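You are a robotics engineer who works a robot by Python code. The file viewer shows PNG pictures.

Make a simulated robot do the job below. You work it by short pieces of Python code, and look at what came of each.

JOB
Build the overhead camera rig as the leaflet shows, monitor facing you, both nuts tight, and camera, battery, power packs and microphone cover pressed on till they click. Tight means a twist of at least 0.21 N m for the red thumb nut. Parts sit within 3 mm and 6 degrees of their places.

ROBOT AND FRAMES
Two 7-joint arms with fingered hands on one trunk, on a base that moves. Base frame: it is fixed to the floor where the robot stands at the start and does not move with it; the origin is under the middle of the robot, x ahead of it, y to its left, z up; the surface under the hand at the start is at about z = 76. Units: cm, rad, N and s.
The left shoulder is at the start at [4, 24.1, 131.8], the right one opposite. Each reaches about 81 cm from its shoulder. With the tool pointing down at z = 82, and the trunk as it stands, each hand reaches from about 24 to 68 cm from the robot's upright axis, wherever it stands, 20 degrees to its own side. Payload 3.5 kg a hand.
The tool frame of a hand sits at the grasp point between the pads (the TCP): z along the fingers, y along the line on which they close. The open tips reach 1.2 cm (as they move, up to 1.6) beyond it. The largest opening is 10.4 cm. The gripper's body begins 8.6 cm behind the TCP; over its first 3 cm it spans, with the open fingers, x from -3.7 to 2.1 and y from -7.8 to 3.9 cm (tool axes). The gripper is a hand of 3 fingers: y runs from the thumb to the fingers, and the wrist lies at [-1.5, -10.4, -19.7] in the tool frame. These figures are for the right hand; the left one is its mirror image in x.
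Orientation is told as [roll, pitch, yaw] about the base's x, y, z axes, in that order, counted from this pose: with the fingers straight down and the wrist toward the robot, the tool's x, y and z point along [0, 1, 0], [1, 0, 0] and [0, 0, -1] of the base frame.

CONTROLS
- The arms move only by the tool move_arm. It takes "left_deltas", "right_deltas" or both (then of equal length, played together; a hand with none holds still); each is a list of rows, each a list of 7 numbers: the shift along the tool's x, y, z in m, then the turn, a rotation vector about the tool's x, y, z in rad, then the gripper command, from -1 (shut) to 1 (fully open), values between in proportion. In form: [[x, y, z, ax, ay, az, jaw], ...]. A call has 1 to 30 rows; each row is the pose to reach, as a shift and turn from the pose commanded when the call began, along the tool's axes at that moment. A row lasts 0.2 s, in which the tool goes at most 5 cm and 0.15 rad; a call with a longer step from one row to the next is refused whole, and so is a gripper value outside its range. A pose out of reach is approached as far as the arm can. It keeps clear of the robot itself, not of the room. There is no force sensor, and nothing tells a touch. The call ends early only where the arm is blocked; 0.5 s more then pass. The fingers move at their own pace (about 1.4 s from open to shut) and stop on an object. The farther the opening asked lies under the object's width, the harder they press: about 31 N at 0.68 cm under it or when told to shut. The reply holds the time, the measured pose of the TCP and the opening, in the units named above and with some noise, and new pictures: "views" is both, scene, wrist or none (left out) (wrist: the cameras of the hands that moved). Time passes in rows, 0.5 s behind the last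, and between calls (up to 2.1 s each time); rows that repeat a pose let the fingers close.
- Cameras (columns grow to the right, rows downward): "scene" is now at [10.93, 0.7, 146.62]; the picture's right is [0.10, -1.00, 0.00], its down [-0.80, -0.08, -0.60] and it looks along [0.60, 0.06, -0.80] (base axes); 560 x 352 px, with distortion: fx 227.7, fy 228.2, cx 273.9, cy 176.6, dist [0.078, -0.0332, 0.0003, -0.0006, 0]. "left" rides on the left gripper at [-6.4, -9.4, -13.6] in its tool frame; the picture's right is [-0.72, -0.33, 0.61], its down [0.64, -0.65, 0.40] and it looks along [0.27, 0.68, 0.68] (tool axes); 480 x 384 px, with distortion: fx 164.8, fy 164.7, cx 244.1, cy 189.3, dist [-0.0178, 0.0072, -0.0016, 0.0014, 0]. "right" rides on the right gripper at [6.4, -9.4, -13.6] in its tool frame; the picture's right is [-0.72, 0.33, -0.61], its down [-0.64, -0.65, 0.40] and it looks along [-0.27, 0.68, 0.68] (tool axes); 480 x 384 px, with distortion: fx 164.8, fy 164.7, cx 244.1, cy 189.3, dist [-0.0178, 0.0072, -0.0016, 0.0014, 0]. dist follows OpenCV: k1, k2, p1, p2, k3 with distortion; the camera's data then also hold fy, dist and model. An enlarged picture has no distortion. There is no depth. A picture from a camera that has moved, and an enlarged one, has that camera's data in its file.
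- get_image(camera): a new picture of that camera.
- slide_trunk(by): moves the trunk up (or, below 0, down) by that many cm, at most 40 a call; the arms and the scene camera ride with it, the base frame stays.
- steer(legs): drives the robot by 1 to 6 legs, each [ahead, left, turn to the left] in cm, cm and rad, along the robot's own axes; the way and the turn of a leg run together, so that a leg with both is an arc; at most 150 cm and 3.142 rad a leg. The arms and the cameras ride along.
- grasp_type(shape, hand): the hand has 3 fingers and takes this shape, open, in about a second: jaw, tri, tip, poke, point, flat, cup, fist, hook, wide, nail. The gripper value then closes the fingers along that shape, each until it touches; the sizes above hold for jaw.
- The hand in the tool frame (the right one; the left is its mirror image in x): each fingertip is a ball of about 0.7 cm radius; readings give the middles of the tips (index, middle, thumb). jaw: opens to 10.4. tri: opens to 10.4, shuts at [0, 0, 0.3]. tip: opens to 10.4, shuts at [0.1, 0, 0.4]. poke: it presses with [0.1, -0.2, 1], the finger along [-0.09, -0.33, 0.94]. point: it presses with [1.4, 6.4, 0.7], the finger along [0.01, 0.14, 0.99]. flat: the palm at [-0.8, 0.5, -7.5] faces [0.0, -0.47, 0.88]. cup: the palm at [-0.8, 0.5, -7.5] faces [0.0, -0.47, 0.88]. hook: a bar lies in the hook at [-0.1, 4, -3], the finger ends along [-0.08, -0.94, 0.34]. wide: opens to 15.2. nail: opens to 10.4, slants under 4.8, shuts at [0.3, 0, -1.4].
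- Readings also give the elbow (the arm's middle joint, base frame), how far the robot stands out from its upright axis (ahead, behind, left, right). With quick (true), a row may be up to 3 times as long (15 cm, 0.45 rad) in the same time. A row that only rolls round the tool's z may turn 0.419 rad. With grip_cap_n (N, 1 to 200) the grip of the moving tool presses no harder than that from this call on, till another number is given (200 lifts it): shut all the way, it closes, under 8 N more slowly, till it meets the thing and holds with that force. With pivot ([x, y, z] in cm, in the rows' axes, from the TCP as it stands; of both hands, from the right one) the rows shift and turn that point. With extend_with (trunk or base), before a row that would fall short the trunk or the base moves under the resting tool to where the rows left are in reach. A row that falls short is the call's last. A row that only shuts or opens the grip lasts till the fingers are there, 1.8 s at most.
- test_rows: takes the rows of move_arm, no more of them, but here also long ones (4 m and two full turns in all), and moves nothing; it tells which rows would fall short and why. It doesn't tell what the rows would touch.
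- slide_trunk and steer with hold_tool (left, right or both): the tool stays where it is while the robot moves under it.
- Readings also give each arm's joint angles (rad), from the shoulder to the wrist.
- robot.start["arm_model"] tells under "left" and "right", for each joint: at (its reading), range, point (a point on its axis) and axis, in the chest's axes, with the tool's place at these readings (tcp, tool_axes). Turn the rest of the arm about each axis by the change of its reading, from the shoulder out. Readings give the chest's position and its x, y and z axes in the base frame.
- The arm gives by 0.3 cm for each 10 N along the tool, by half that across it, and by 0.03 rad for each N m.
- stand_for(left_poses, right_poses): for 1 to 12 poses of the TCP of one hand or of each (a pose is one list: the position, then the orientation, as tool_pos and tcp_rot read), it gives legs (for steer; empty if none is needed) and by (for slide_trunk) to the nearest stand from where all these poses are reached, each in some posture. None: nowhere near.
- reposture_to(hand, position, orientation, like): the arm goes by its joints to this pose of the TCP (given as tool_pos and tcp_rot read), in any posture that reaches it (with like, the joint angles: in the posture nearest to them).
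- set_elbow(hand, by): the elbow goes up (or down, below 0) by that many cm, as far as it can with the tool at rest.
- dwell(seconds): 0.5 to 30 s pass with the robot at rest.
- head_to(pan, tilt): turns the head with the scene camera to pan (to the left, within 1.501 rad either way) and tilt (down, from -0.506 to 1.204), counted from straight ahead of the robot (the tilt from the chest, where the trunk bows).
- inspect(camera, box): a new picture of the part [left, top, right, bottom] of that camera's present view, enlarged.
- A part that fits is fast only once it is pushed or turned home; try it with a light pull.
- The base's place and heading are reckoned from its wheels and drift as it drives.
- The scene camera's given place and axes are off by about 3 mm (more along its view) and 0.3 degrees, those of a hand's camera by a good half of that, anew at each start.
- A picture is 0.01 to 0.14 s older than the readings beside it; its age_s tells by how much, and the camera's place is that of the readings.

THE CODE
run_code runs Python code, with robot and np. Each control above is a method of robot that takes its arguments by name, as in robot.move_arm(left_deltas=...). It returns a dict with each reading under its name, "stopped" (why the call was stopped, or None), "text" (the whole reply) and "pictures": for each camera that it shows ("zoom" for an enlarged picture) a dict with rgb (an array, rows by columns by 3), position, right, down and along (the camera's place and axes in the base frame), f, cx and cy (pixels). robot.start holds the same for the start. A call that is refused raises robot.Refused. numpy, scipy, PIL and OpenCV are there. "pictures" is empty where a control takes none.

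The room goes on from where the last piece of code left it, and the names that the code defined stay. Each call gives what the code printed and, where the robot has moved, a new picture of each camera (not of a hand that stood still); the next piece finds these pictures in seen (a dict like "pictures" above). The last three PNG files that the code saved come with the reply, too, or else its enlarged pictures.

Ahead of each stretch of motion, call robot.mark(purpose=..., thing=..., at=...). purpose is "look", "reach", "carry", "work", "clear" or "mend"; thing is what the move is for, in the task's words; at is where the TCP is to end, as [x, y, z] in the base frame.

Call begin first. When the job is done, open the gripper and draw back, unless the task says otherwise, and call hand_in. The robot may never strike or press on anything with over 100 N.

Request:
begin()

```text
The code runs in /workdir/runs/start0.
time_s: 0.0
left_tool_pos: [41.54, 17.11, 106.59]
left_tcp_rot: [0.0, 0.0, 0.0]
left_width: 10.39
left_shape: jaw
left_fingertips: [[-0.55, 5.83, 0.33], [1.08, 5.83, 0.45], [-0.01, -5.87, 0.2]]
left_joint angles: [0.377, 0.112, -0.279, 2.332, 0.016, -1.99, 0.307]
left_elbow: [15.84, 26.84, 104.13]
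right_tool_pos: [44.54, -16.97, 104.61]
right_tcp_rot: [0.001, 0.0, 0.001]
right_width: 10.37
right_shape: jaw
right_fingertips: [[0.63, 5.8, 0.31], [-1.06, 5.91, 0.39], [-0.02, -5.84, 0.12]]
right_joint angles: [0.468, 0.332, -0.433, 2.204, 0.199, -1.843, 0.56]
right_elbow: [18.02, -32.64, 106.46]
trunk travel left (down, up): [-41.3, 34.1]
robot x, y, heading: [0.37, 0.08, -0.001]
stands out: [52.0, 24.0, 32.5, 39.5]
chest position: [2.12, 0.04, 131.8]
chest axes: [[0.9985, 0.0, -0.055], [0.0, 1.0, 0.0], [0.055, 0.0, 0.9985]]
head pan, tilt: [0.096, 0.927]
at 0 s; pictures: scene, right, left
```

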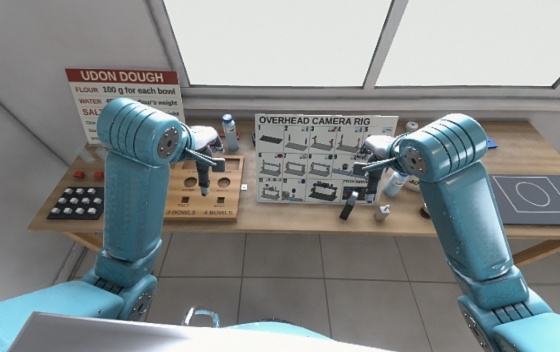

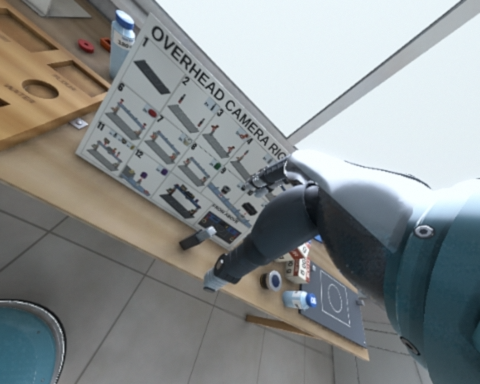

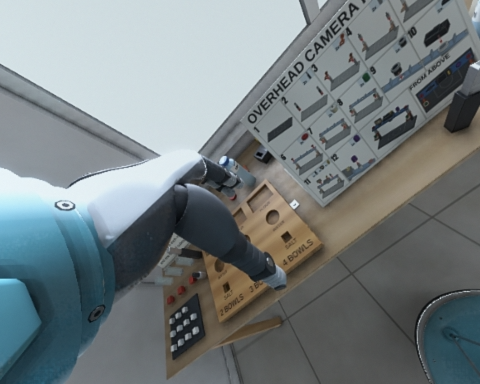

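```python
from PIL import Image
import os
print(os.getcwd())
print(robot.start.keys())
def save(p,name,scale=1):
    im=Image.fromarray(p['rgb'])
    if scale!=1: im=im.resize((int(im.width*scale),int(im.height*scale)),Image.LANCZOS)
    im.save(name)
r=robot.inspect(camera='scene',box=[250,110,400,210])
print(r['text']); p=r['pictures']['zoom']; print(p['rgb'].shape,{k:v for k,v in p.items() if k!='rgb'})
save(p,'z1.png')
print(robot.start['arm_model'])
```

```text
/workdir/runs/start0
dict_keys(['stopped', 'text', 'time_s', 'left_tool_pos', 'left_tcp_rot', 'left_width', 'left_shape', 'left_fingertips', 'left_joint angles', 'left_elbow', 'right_tool_pos', 'right_tcp_rot', 'right_width', 'right_shape', 'right_fingertips', 'right_joint angles', 'right_elbow', 'trunk travel left (down, up)', 'robot x, y, heading', 'stands out', 'chest position', 'chest axes', 'head pan, tilt', 'pictures', 'arm_model'])
3.53 times; it has an f, cx and cy of its own
(350, 560, 3) {'position': array([ 10.93,   0.7 , 146.62]), 'right': array([ 0.0952, -0.9955,  0.    ]), 'down': array([-0.7958, -0.0761, -0.6008]), 'along': array([ 0.5981,  0.0572, -0.7994]), 'f': 803.1, 'cx': 103.9, 'cy': 232.6, 'age_s': 0.024}
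{'left': {'at': [0.37647, 0.11188, -0.28013, 2.33228, 0.01484, -1.99002, 0.30665], 'range': [[-1.15192, 2.96706], [-0.40143, 2.56563], [-2.56563, 2.56563], [0.03491, 2.51327], [-2.86234, 2.86234], [-2.00713, 2.00713], [-3.00197, 3.00197]], 'point': [[2.0, 17.35, 0.0], [2.0, 24.05, 0.0], [5.31, 25.06, -8.36], [15.62, 26.63, -26.94], [21.76, 23.86, -20.44], [29.39, 18.64, -3.92], [32.94, 18.64, -8.13]], 'axis': [[0.0, -1.0, 0.0], [0.93, 0.0, 0.3677], [-0.3654, -0.1116, 0.9242], [-0.2176, -0.955, -0.2013], [-0.403, 0.2758, -0.8726], [-0.2308, -0.9533, -0.1947], [-0.6448, 0.0001, 0.7643]], 'slides': [False, False, False, False, False, False, False], 'tcp': [40.91, 17.13, -23.04], 'tool_axes': [[0.0001, 1.0, 0.0], [0.9985, -0.0001, 0.055], [0.055, 0.0, -0.9985]]}, 'right': {'at': [0.46705, 0.33091, -0.43249, 2.20383, 0.19879, -1.84254, 0.55973], 'range': [[-1.15192, 2.96706], [-0.40143, 2.56563], [-2.56563, 2.56563], [0.03491, 2.51327], [-2.86234, 2.86234], [-2.00713, 2.00713], [-3.00197, 3.00197]], 'point': [[2.0, -17.35, 0.0], [2.0, -24.05, 0.0], [5.85, -26.99, -7.64], [17.35, -32.71, -24.64], [23.84, -28.23, -19.6], [32.37, -18.54, -5.76], [35.92, -18.54, -9.96]], 'axis': [[0.0, -1.0, 0.0], [-0.8929, 0.0, -0.4502], [0.4258, -0.3249, -0.8445], [0.2414, -0.8587, 0.4521], [0.4511, 0.5117, 0.7312], [0.4064, -0.8472, 0.3423], [0.6444, 0.0002, -0.7647]], 'slides': [False, False, False, False, False, False, False], 'tcp': [43.88, -17.03, -24.88], 'tool_axes': [[-0.0003, 1.0, -0.0001], [0.9985, 0.0004, 0.0544], [0.0544, -0.0001, -0.9985]]}}
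at 0 s; pictures: z1.png
```

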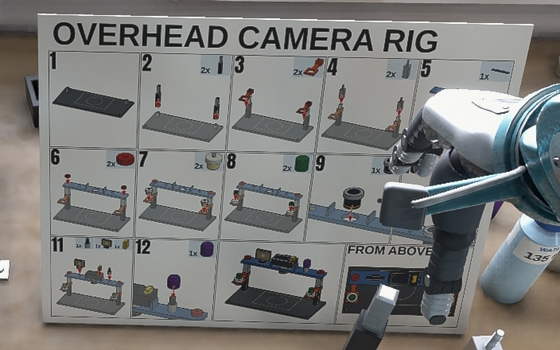

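```python
def zoom(cam,box,name=None,scale=2):
    r=robot.inspect(camera=cam,box=box); p=r['pictures']['zoom']
    if name: save(p,name,scale)
    return p
zoom('scene',[255,120,325,164],'z1.png')
zoom('scene',[305,120,375,164],'z2.png')
zoom('scene',[255,150,325,194],'z3.png')
```

```text
at 0 s; pictures: z1.png, z2.png, z3.png
```

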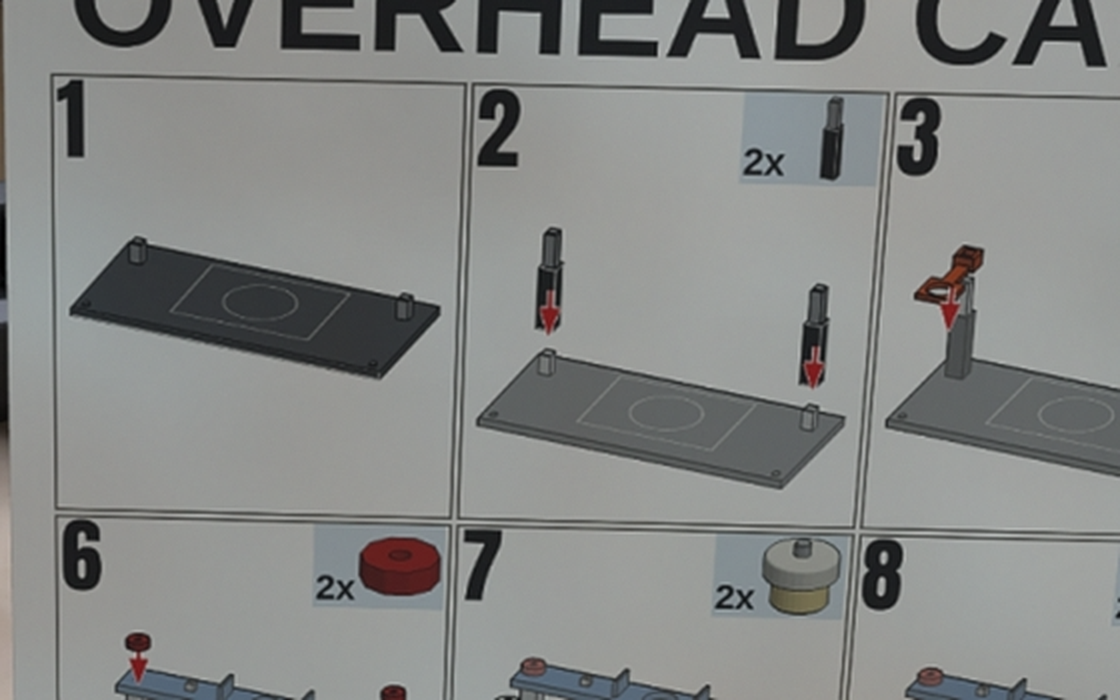

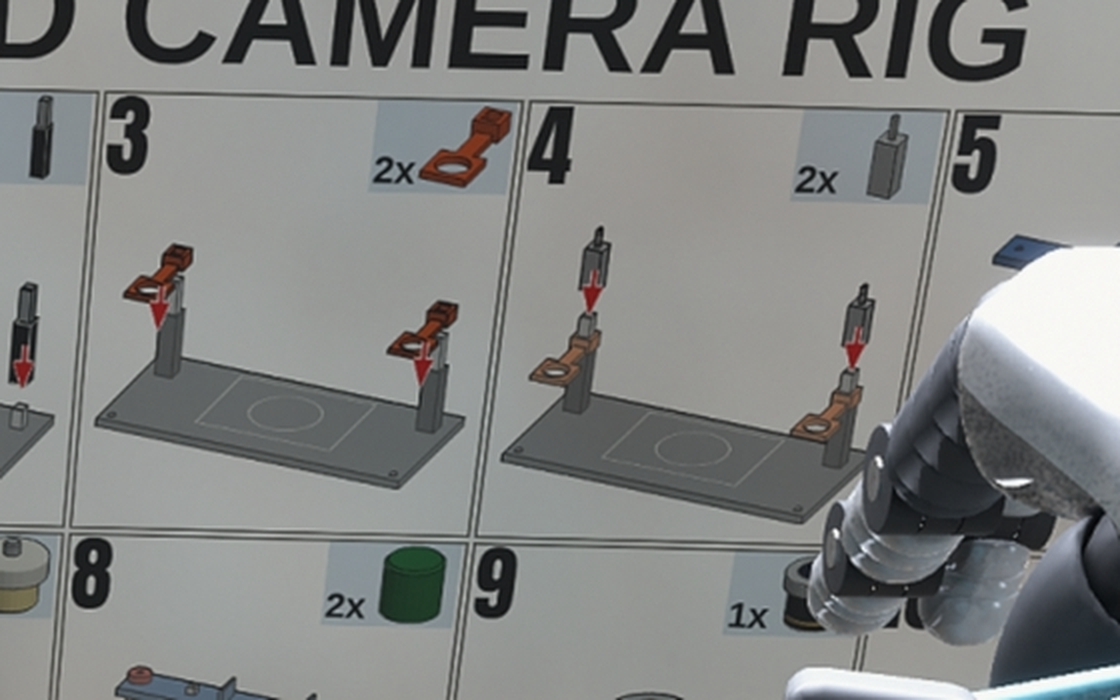

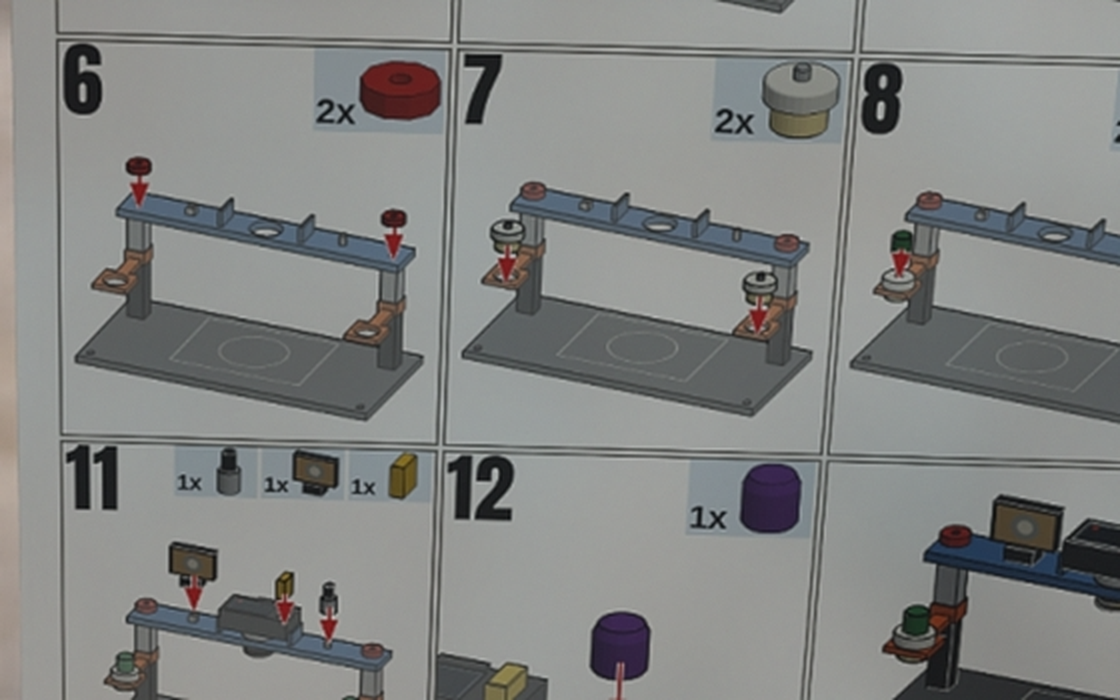

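```python
zoom('scene',[255,170,315,207],'z1.png')
zoom('scene',[305,170,365,207],'z2.png')
zoom('scene',[305,148,365,185],'z3.png')
```

```text
at 0 s; pictures: z1.png, z2.png, z3.png
```

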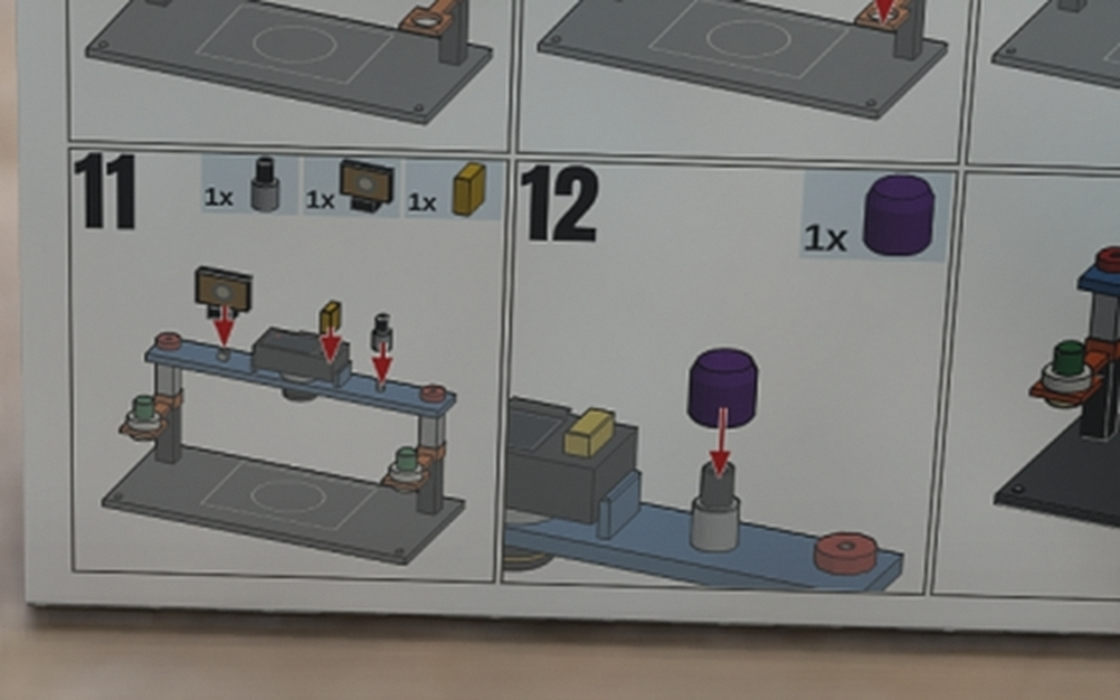

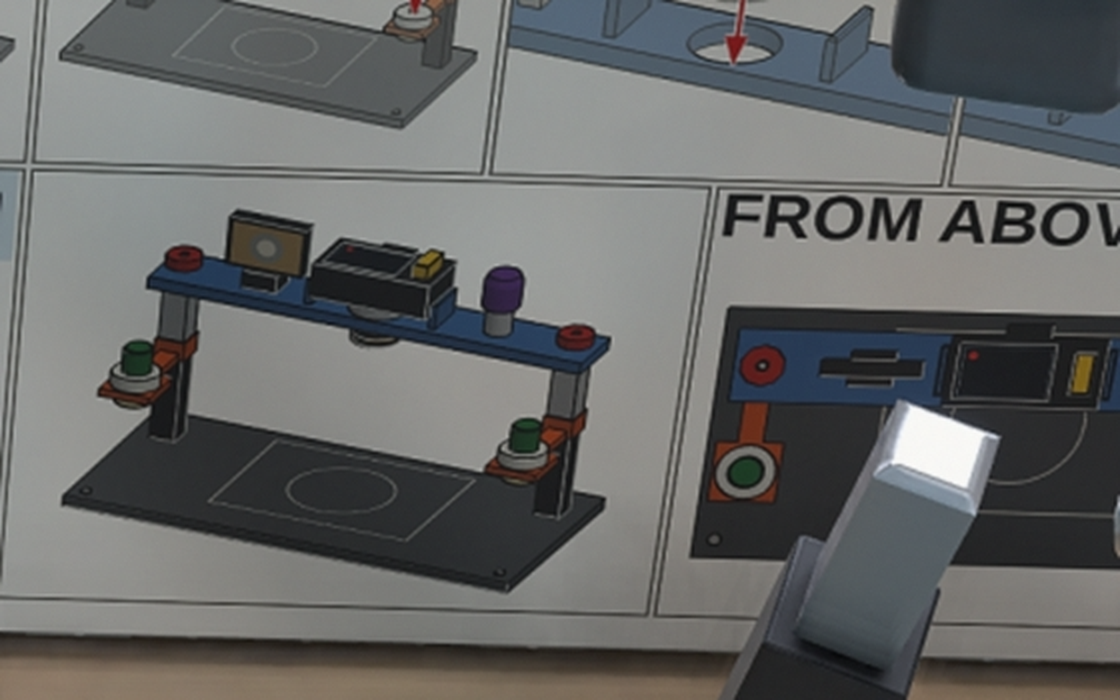

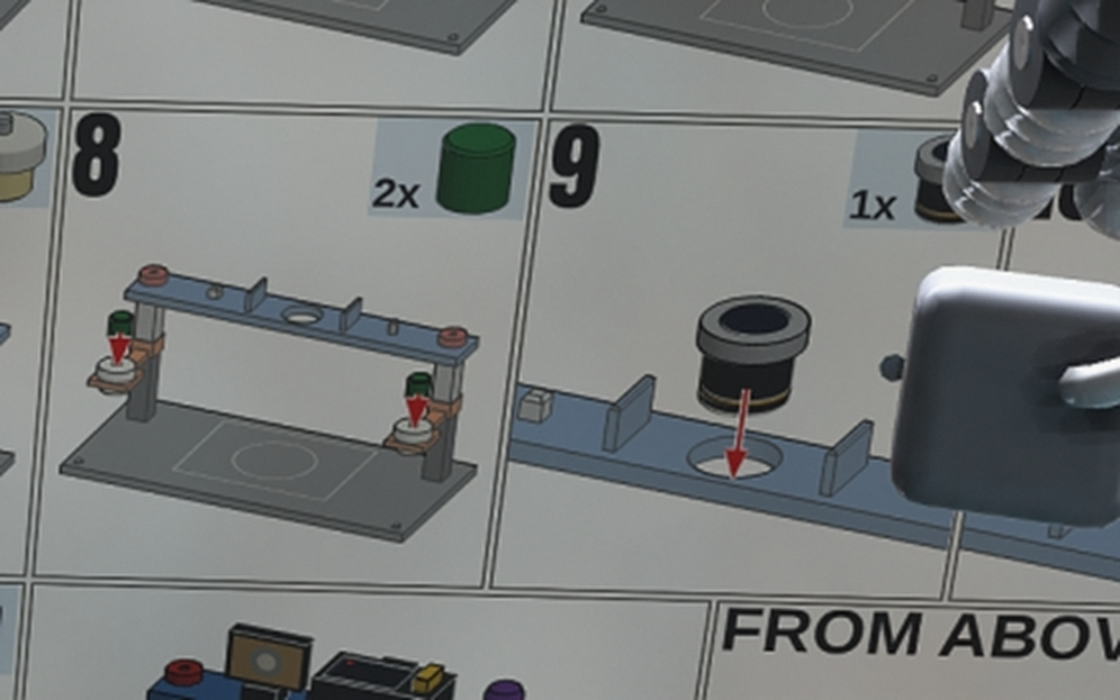

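```python
zoom('left',[390,0,470,64],'z1.png')
zoom('left',[400,40,480,104],'z2.png')
zoom('left',[350,30,430,94],'z3.png')
```

```text
at 0 s; pictures: z1.png, z2.png, z3.png
```

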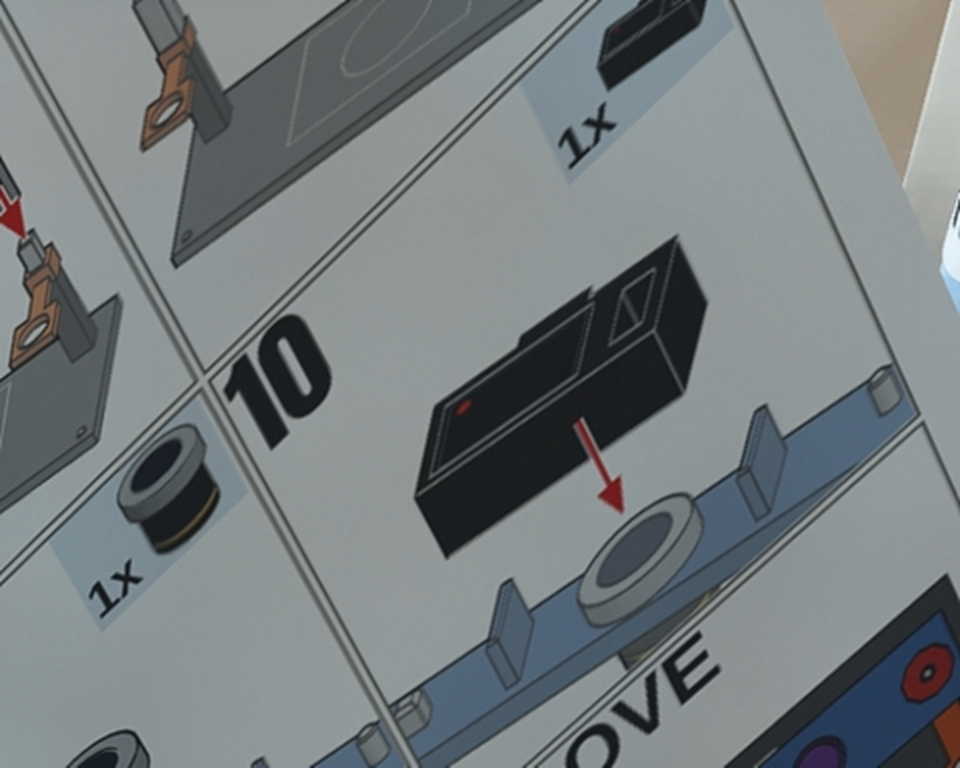

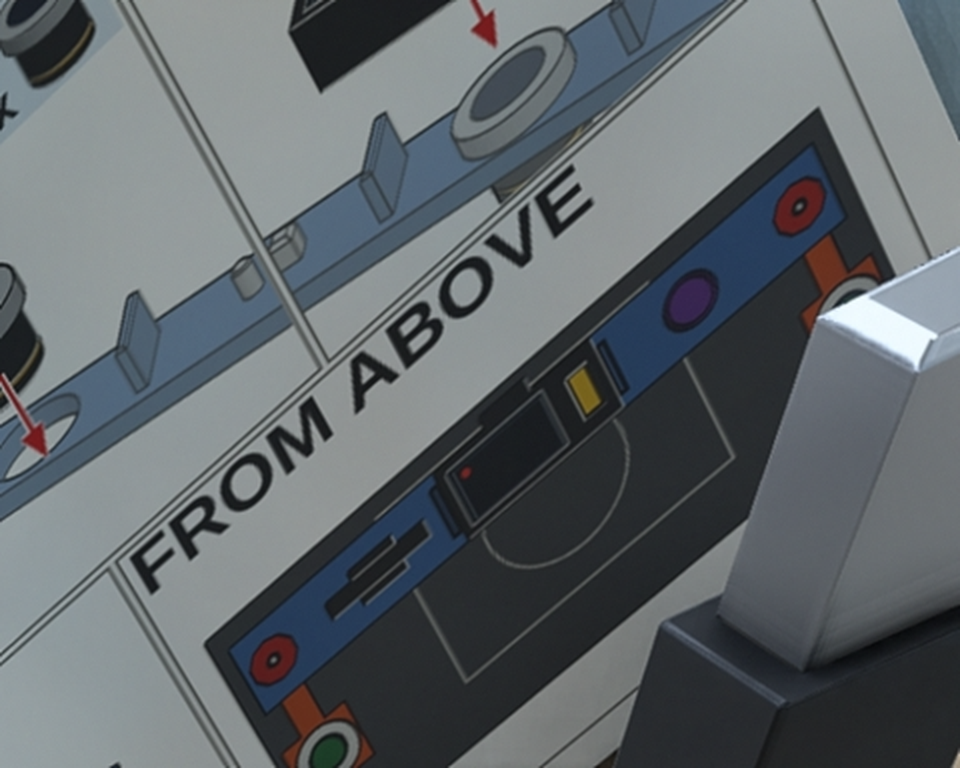

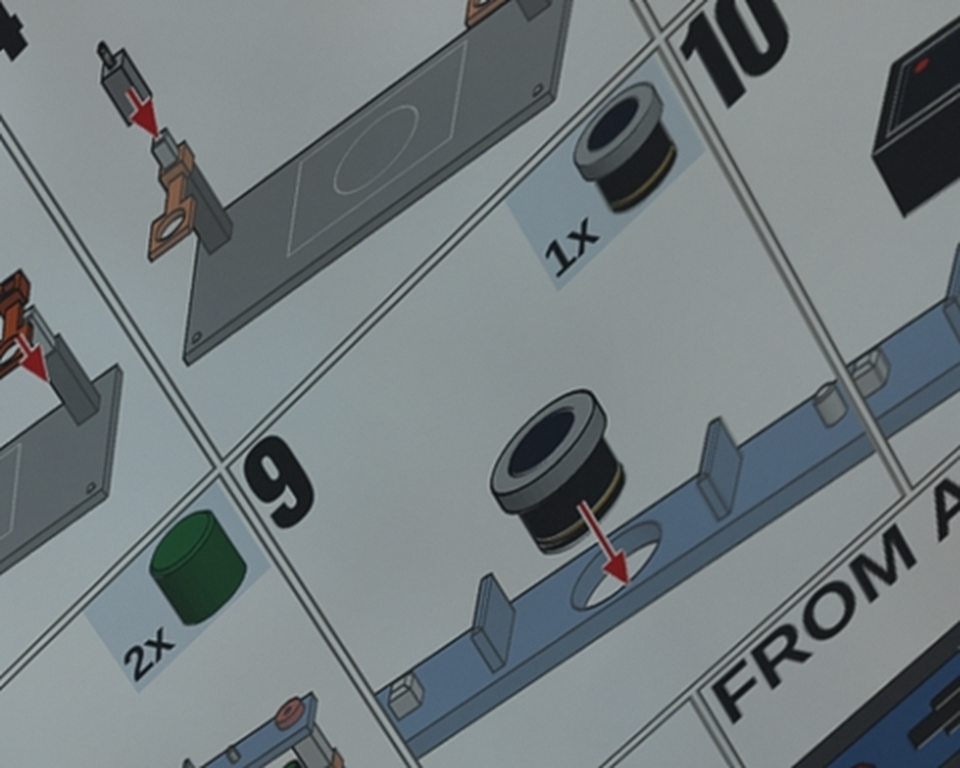

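```python
zoom('right',[215,120,295,184],'z1.png')
zoom('scene',[20,120,160,230],'z2.png')
zoom('scene',[150,100,290,230],'z3.png')
```

```text
at 0 s; pictures: z1.png, z2.png, z3.png
```

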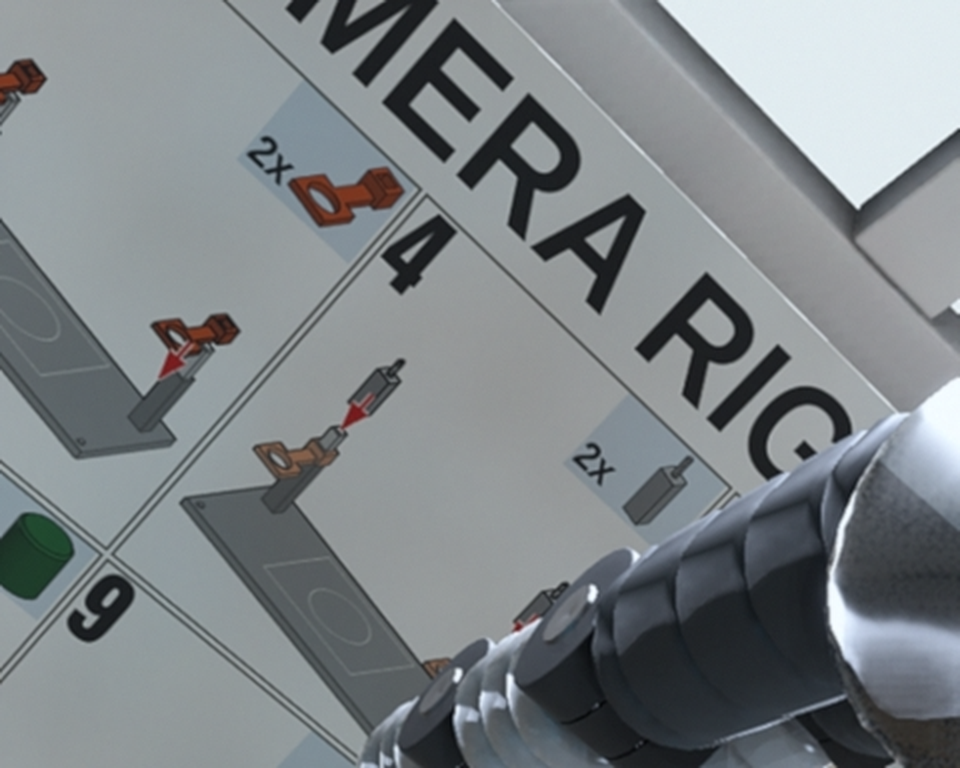

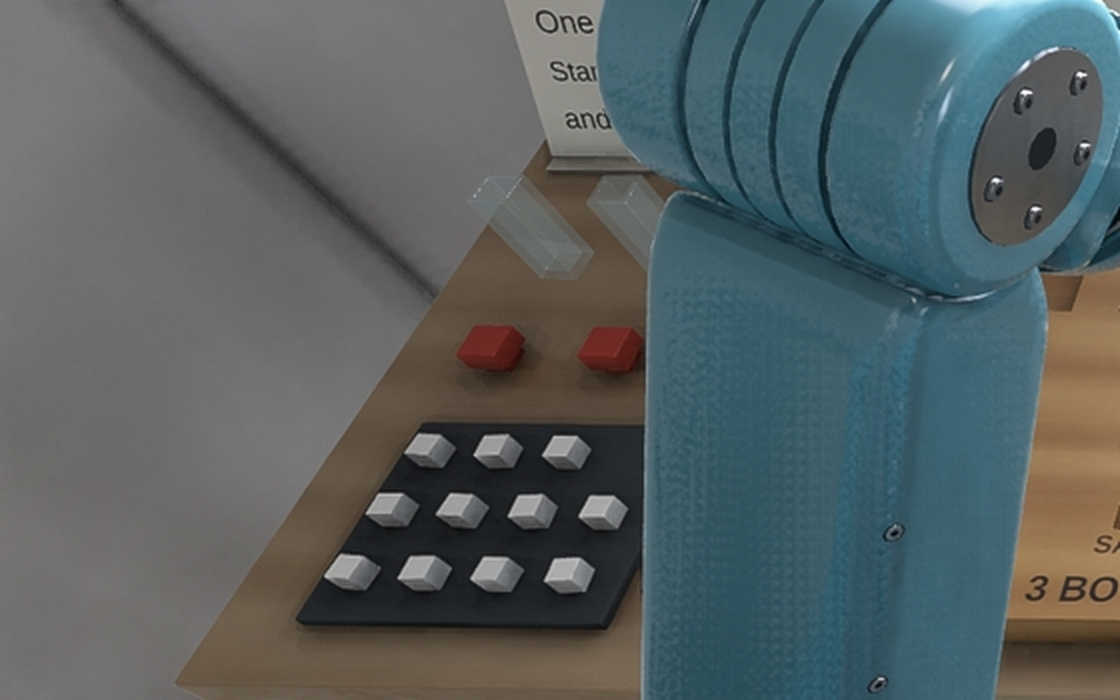

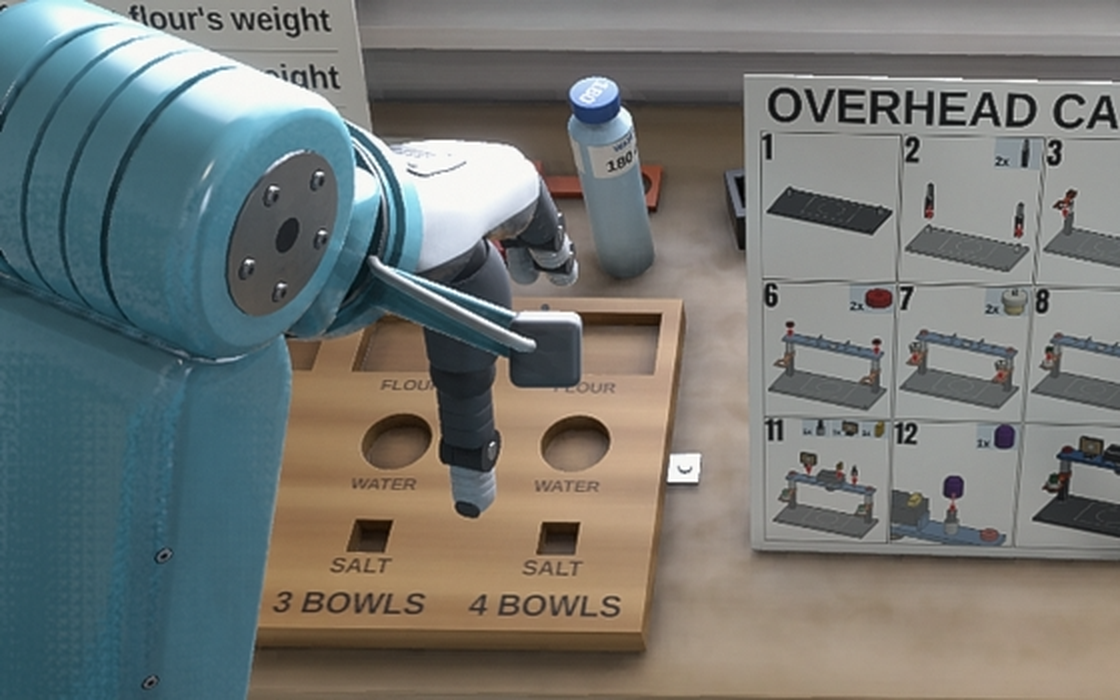

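```python
zoom('scene',[330,150,450,230],'z1.png')
zoom('scene',[440,120,560,230],'z2.png')
zoom('right',[230,220,380,370],'z3.png')
```

```text
at 0 s; pictures: z1.png, z2.png, z3.png
```

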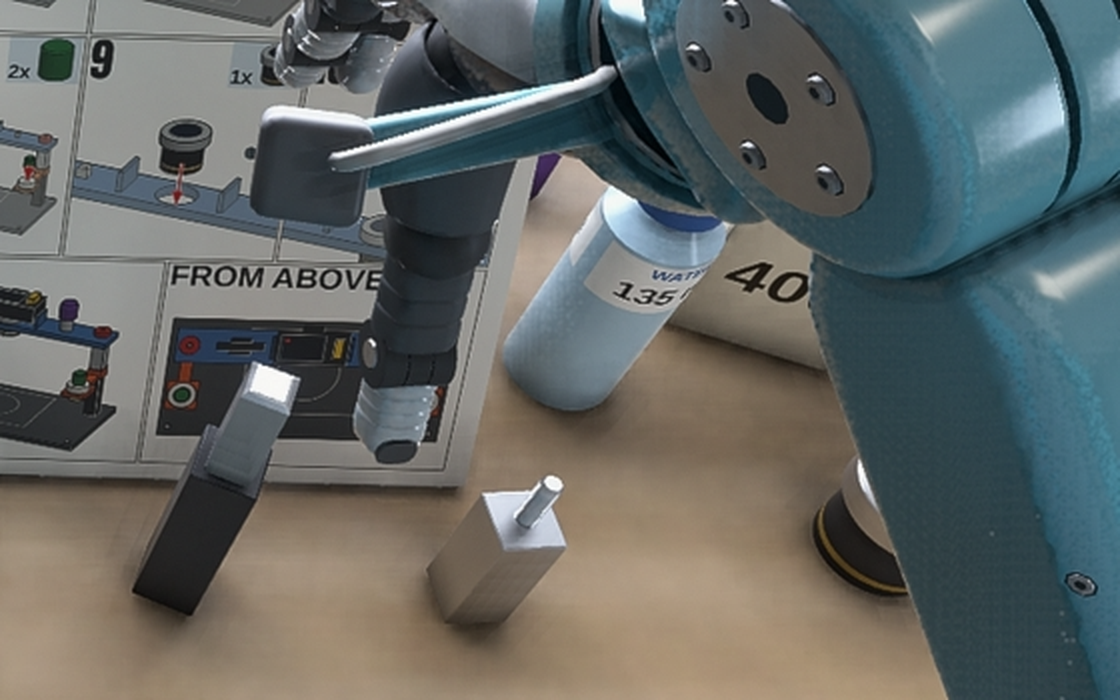

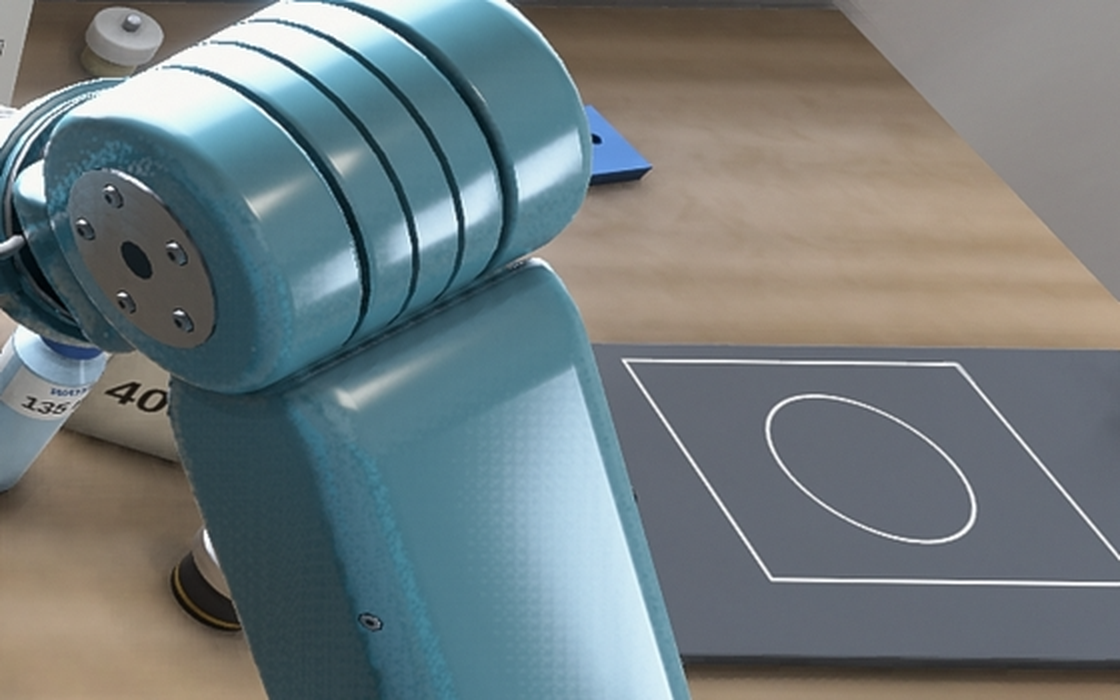

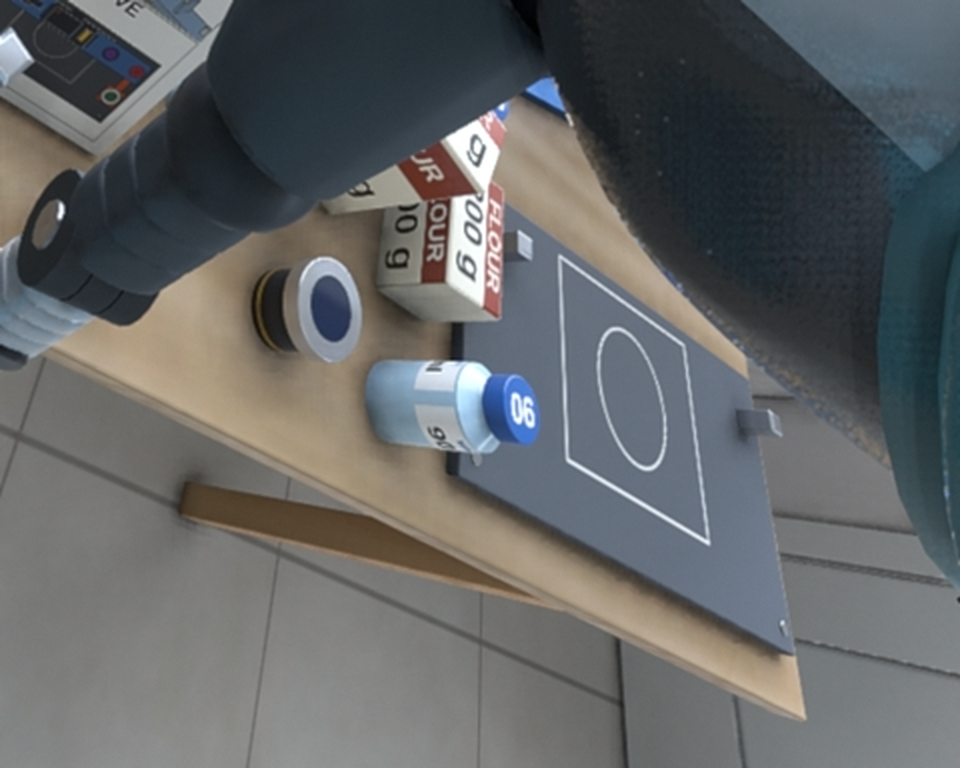

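```python
import cv2
from scipy.spatial.transform import Rotation as Rot
np.set_printoptions(precision=3,suppress=True,linewidth=160)
print({k:(v if k!='rgb' else v.shape) for k,v in robot.start['pictures']['scene'].items()})
print({k:(v if k!='rgb' else v.shape) for k,v in robot.start['pictures']['left'].items()})
zoom('right',[40,0,160,96],'z1.png')
zoom('left',[190,120,310,216],'z2.png')
zoom('left',[320,0,420,80],'z3.png')
```

```text
{'position': array([ 10.93,   0.7 , 146.62]), 'right': array([ 0.095, -0.996,  0.   ]), 'down': array([-0.796, -0.076, -0.601]), 'along': array([ 0.598,  0.057, -0.799]), 'f': 227.7, 'cx': 273.9, 'cy': 176.6, 'fy': 228.2, 'dist': array([ 0.078, -0.033,  0.   , -0.001,  0.   ]), 'model': 'radial', 'age_s': 0.024, 'rgb': (352, 560, 3)}
{'position': array([ 32.04,  10.62, 120.36]), 'right': array([-0.326, -0.719, -0.614]), 'down': array([-0.652,  0.641, -0.404]), 'along': array([ 0.684,  0.269, -0.678]), 'f': 164.8, 'cx': 244.1, 'cy': 189.3, 'fy': 164.7, 'dist': array([-0.018,  0.007, -0.002,  0.001,  0.   ]), 'model': 'radial', 'age_s': 0.031, 'rgb': (384, 480, 3)}
at 0 s; pictures: z1.png, z2.png, z3.png
```

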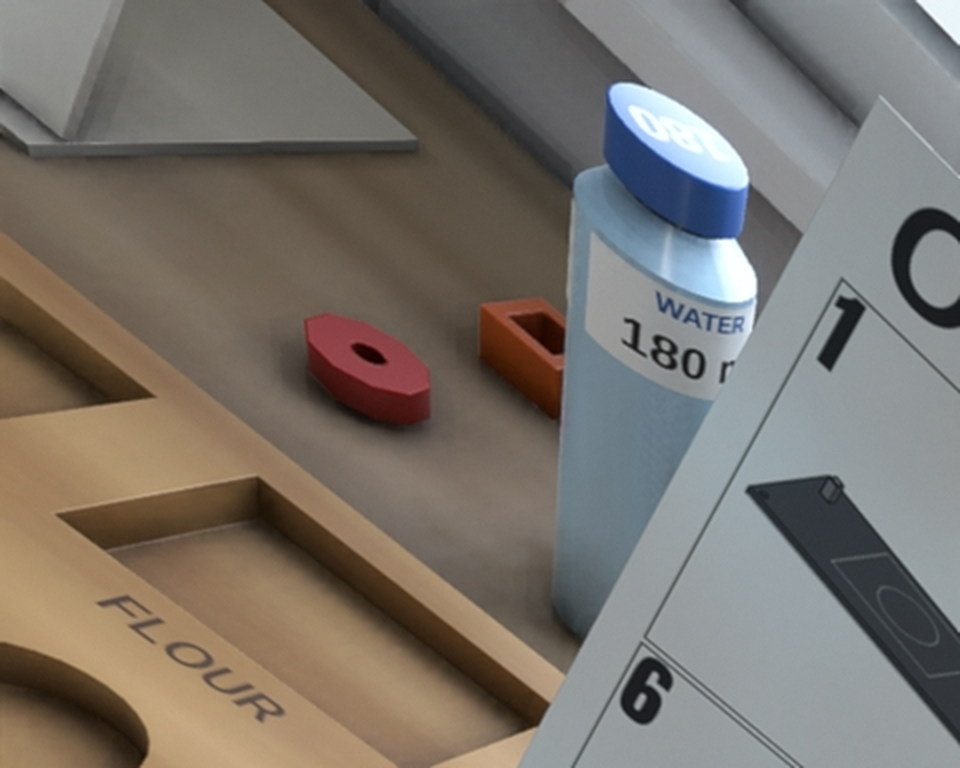

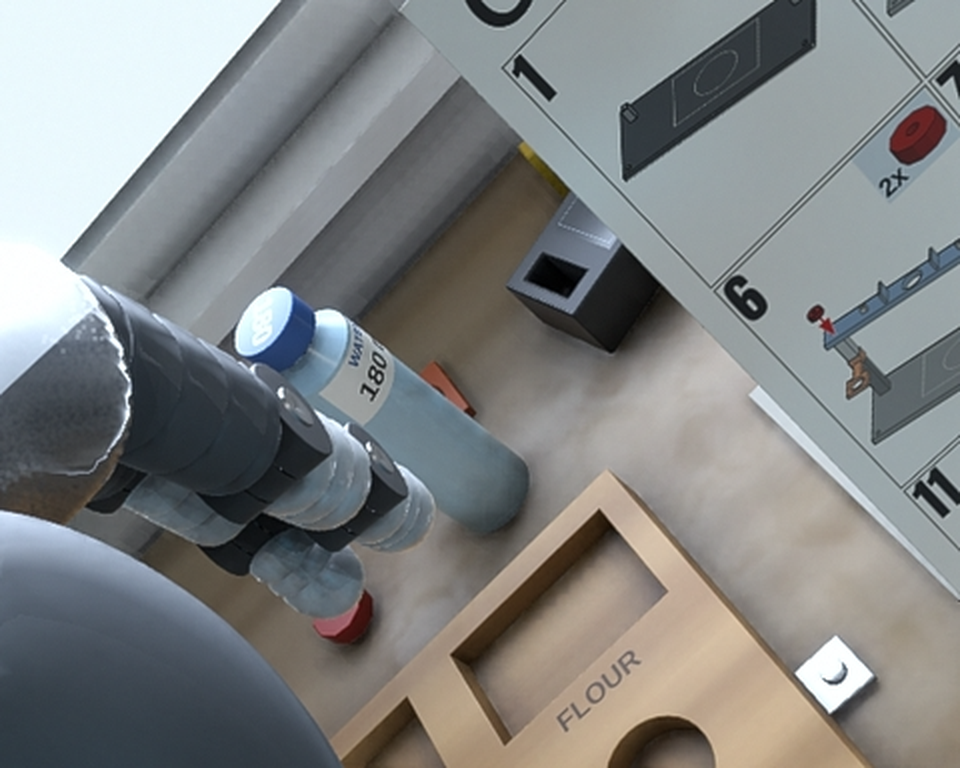

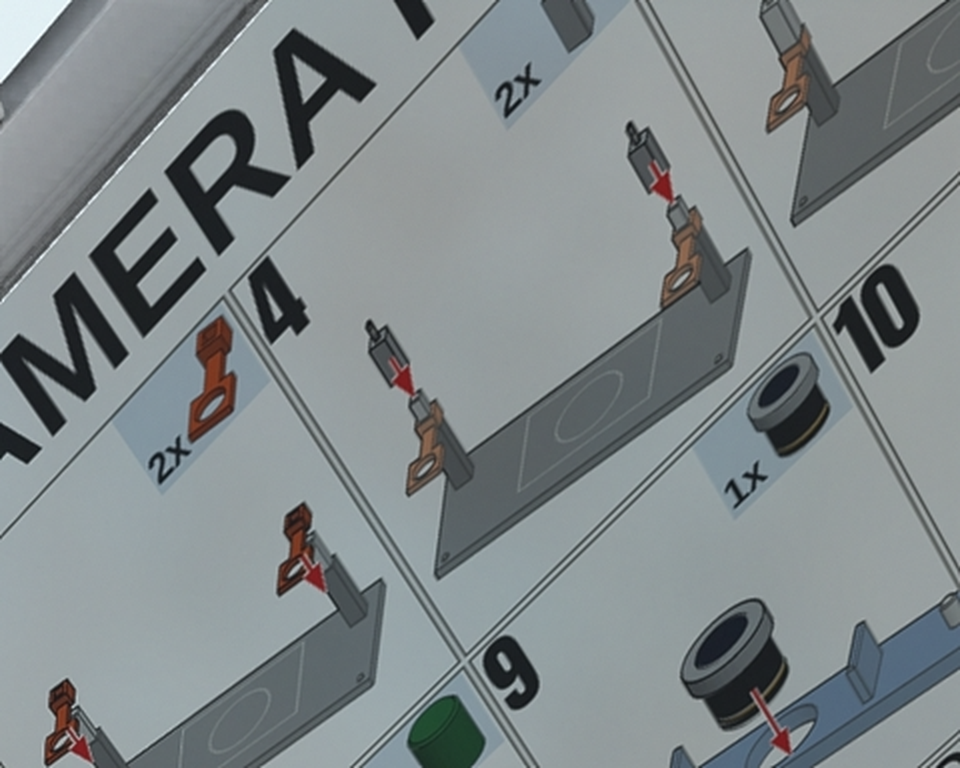

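```python
open('/workdir/runs/start0/lib.py','w').write('')
def ray(p,u,v):
    f=p['f']; fy=p.get('fy',f)
    if p.get('dist') is not None:
        K=np.array([[f,0,p['cx']],[0,fy,p['cy']],[0,0,1]])
        xy=cv2.undistortPointsIter(np.array([[[u,v]]],float),K,np.array(p['dist'],float),None,None,(cv2.TERM_CRITERIA_COUNT|cv2.TERM_CRITERIA_EPS,100,1e-9))[0,0]
    else: xy=((u-p['cx'])/f,(v-p['cy'])/fy)
    d=np.array(p['along'])+xy[0]*np.array(p['right'])+xy[1]*np.array(p['down'])
    return np.array(p['position'],float),d/np.linalg.norm(d)
def onz(p,u,v,z):
    o,d=ray(p,u,v); return o+d*(z-o[2])/d[2]
def proj(p,X):
    X=np.atleast_2d(np.array(X,float))-p['position']
    c=np.stack([X@p['right'],X@p['down'],X@p['along']],1)
    x=c[:,0]/c[:,2]; y=c[:,1]/c[:,2]
    if p.get('dist') is not None:
        k1,k2,p1,p2,k3=p['dist']; r2=x*x+y*y; k=1+k1*r2+k2*r2*r2+k3*r2**3
        x,y=x*k+2*p1*x*y+p2*(r2+2*x*x), y*k+p1*(r2+2*y*y)+2*p2*x*y
    out=np.stack([p['cx']+p['f']*x,p['cy']+p.get('fy',p['f'])*y],1)
    return out[0] if len(out)==1 else out
def tri(*obs):
    A=np.zeros((3,3));b=np.zeros(3);rs=[]
    for p,u,v in obs:
        o,d=ray(p,u,v);M=np.eye(3)-np.outer(d,d);A+=M;b+=M@o;rs.append((o,M))
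    X=np.linalg.solve(A,b)
    return X,[round(float(np.linalg.norm(M@(X-o))),2) for o,M in rs]
S0=robot.start['pictures']
sc,L,Rr=S0['scene'],S0['left'],S0['right']
print('leaflet TL',tri((sc,255.5,114),(L,245,121),(Rr,150,12)))
print('leaflet BL',tri((sc,256,202),(L,325,207),(Rr,75,154)))
print('leaflet BR',tri((sc,379,206),(Rr,244,250)))
for n,(u,v) in dict(tabFL=(27,229),tabF=(300,233),tabF2=(540,239),backL=(235,118),backR=(520,122),post=(343,218),upper=(379,220),lens=(426,214),bottle=(390,193),lamp=(411,131)).items():
    print(n,onz(sc,u,v,76))
save(sc,'z1.png',2.5)
```

```text
leaflet TL (array([ 65.775,  11.026, 102.868]), [0.64, 0.74, 0.13])
leaflet BL (array([51.245, 10.343, 77.093]), [0.54, 0.39, 0.17])
leaflet BR (array([ 50.232, -28.511,  86.25 ]), [1.91, 1.91])
tabFL [35.607 81.928 76.   ]
tabF [41.755 -4.894 76.   ]
tabF2 [ 47.593 -78.881  76.   ]
backL [96.709 27.522 76.   ]
backR [ 104.789 -101.376   76.   ]
post [ 48.571 -19.224  76.   ]
upper [ 49.076 -30.996  76.   ]
lens [ 52.995 -46.817  76.   ]
bottle [ 60.398 -36.825  76.   ]
lamp [ 94.731 -52.451  76.   ]
at 0 s; pictures: z1.png
```

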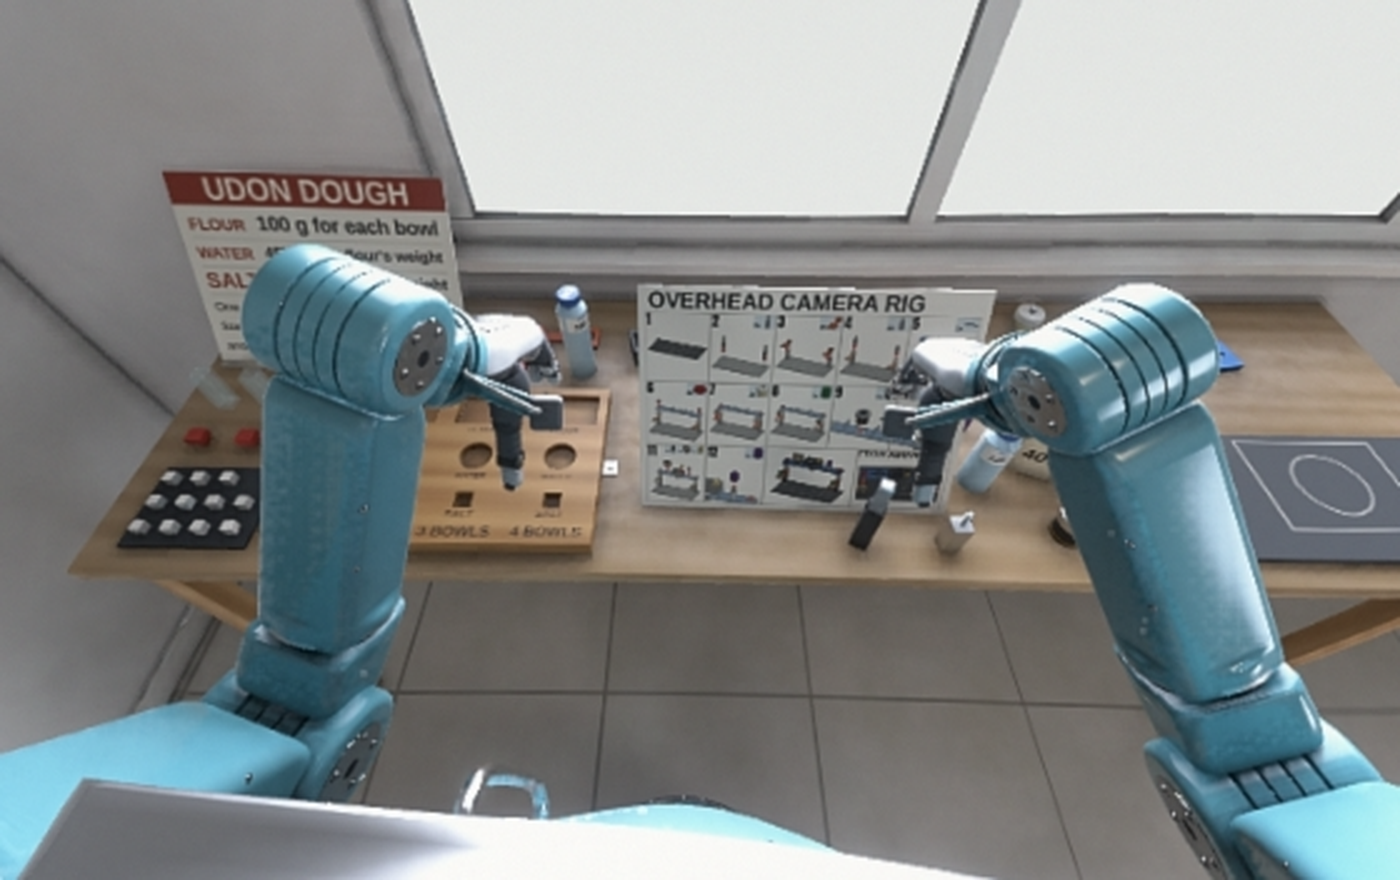

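```python
robot.mark(purpose='look',thing='rig parts on the table',at=[44.5,-17,104.6])
r=robot.slide_trunk(by=22,hold_tool='both'); print(r['text'])
r=robot.head_to(pan=-0.3,tilt=0.95); print(r['text'])
save(r['pictures']['scene'],'z1.png',2.5)
```

```text
time_s: 3.8
left_tool_pos: [41.54, 17.11, 106.54]
left_tcp_rot: [0.0, 0.0, 0.0]
left_width: 10.39
left_shape: jaw
left_fingertips: [[-0.55, 5.83, 0.33], [1.08, 5.83, 0.45], [-0.01, -5.87, 0.2]]
left_joint angles: [0.005, 0.166, -0.33, 1.808, -0.077, -1.15, 0.391]
left_elbow: [4.37, 27.94, 124.13]
right_tool_pos: [44.38, -17.12, 104.53]
right_tcp_rot: [0.001, 0.002, 0.001]
right_width: 10.37
right_shape: jaw
right_fingertips: [[0.63, 5.8, 0.31], [-1.06, 5.91, 0.39], [-0.02, -5.84, 0.12]]
right_joint angles: [0.175, 0.318, -0.546, 1.635, 0.0, -1.073, 0.623]
right_elbow: [9.84, -31.55, 125.7]
trunk travel left (down, up): [-63.3, 12.1]
robot x, y, heading: [0.37, 0.08, -0.001]
stands out: [52.0, 24.0, 34.1, 39.2]
chest position: [0.19, -0.01, 153.9]
chest axes: [[1.0, 0.0, -0.0031], [0.0, 1.0, 0.0], [0.0031, 0.0, 1.0]]
head pan, tilt: [0.096, 0.927]
time_s: 5.1
left_tool_pos: [41.55, 17.1, 106.6]
left_tcp_rot: [0.0, 0.0, 0.0]
left_width: 10.39
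left_shape: jaw
left_fingertips: [[-0.55, 5.83, 0.33], [1.08, 5.83, 0.45], [-0.01, -5.87, 0.2]]
left_joint angles: [0.005, 0.164, -0.328, 1.81, -0.077, -1.154, 0.391]
left_elbow: [4.37, 27.94, 124.13]
right_tool_pos: [44.37, -17.08, 104.61]
right_tcp_rot: [0.001, 0.0, 0.001]
right_width: 10.37
right_shape: jaw
right_fingertips: [[0.63, 5.8, 0.31], [-1.06, 5.91, 0.39], [-0.02, -5.84, 0.12]]
right_joint angles: [0.175, 0.318, -0.546, 1.639, 0.0, -1.075, 0.623]
right_elbow: [9.66, -32.13, 125.58]
trunk travel left (down, up): [-63.3, 12.1]
robot x, y, heading: [0.37, 0.08, -0.001]
stands out: [52.0, 24.0, 34.1, 39.2]
chest position: [0.19, -0.01, 153.89]
chest axes: [[1.0, 0.0, -0.0031], [0.0, 1.0, 0.0], [0.0031, 0.0, 1.0]]
head pan, tilt: [-0.3, 0.949]
at 5 s; pictures: scene, z1.png
```

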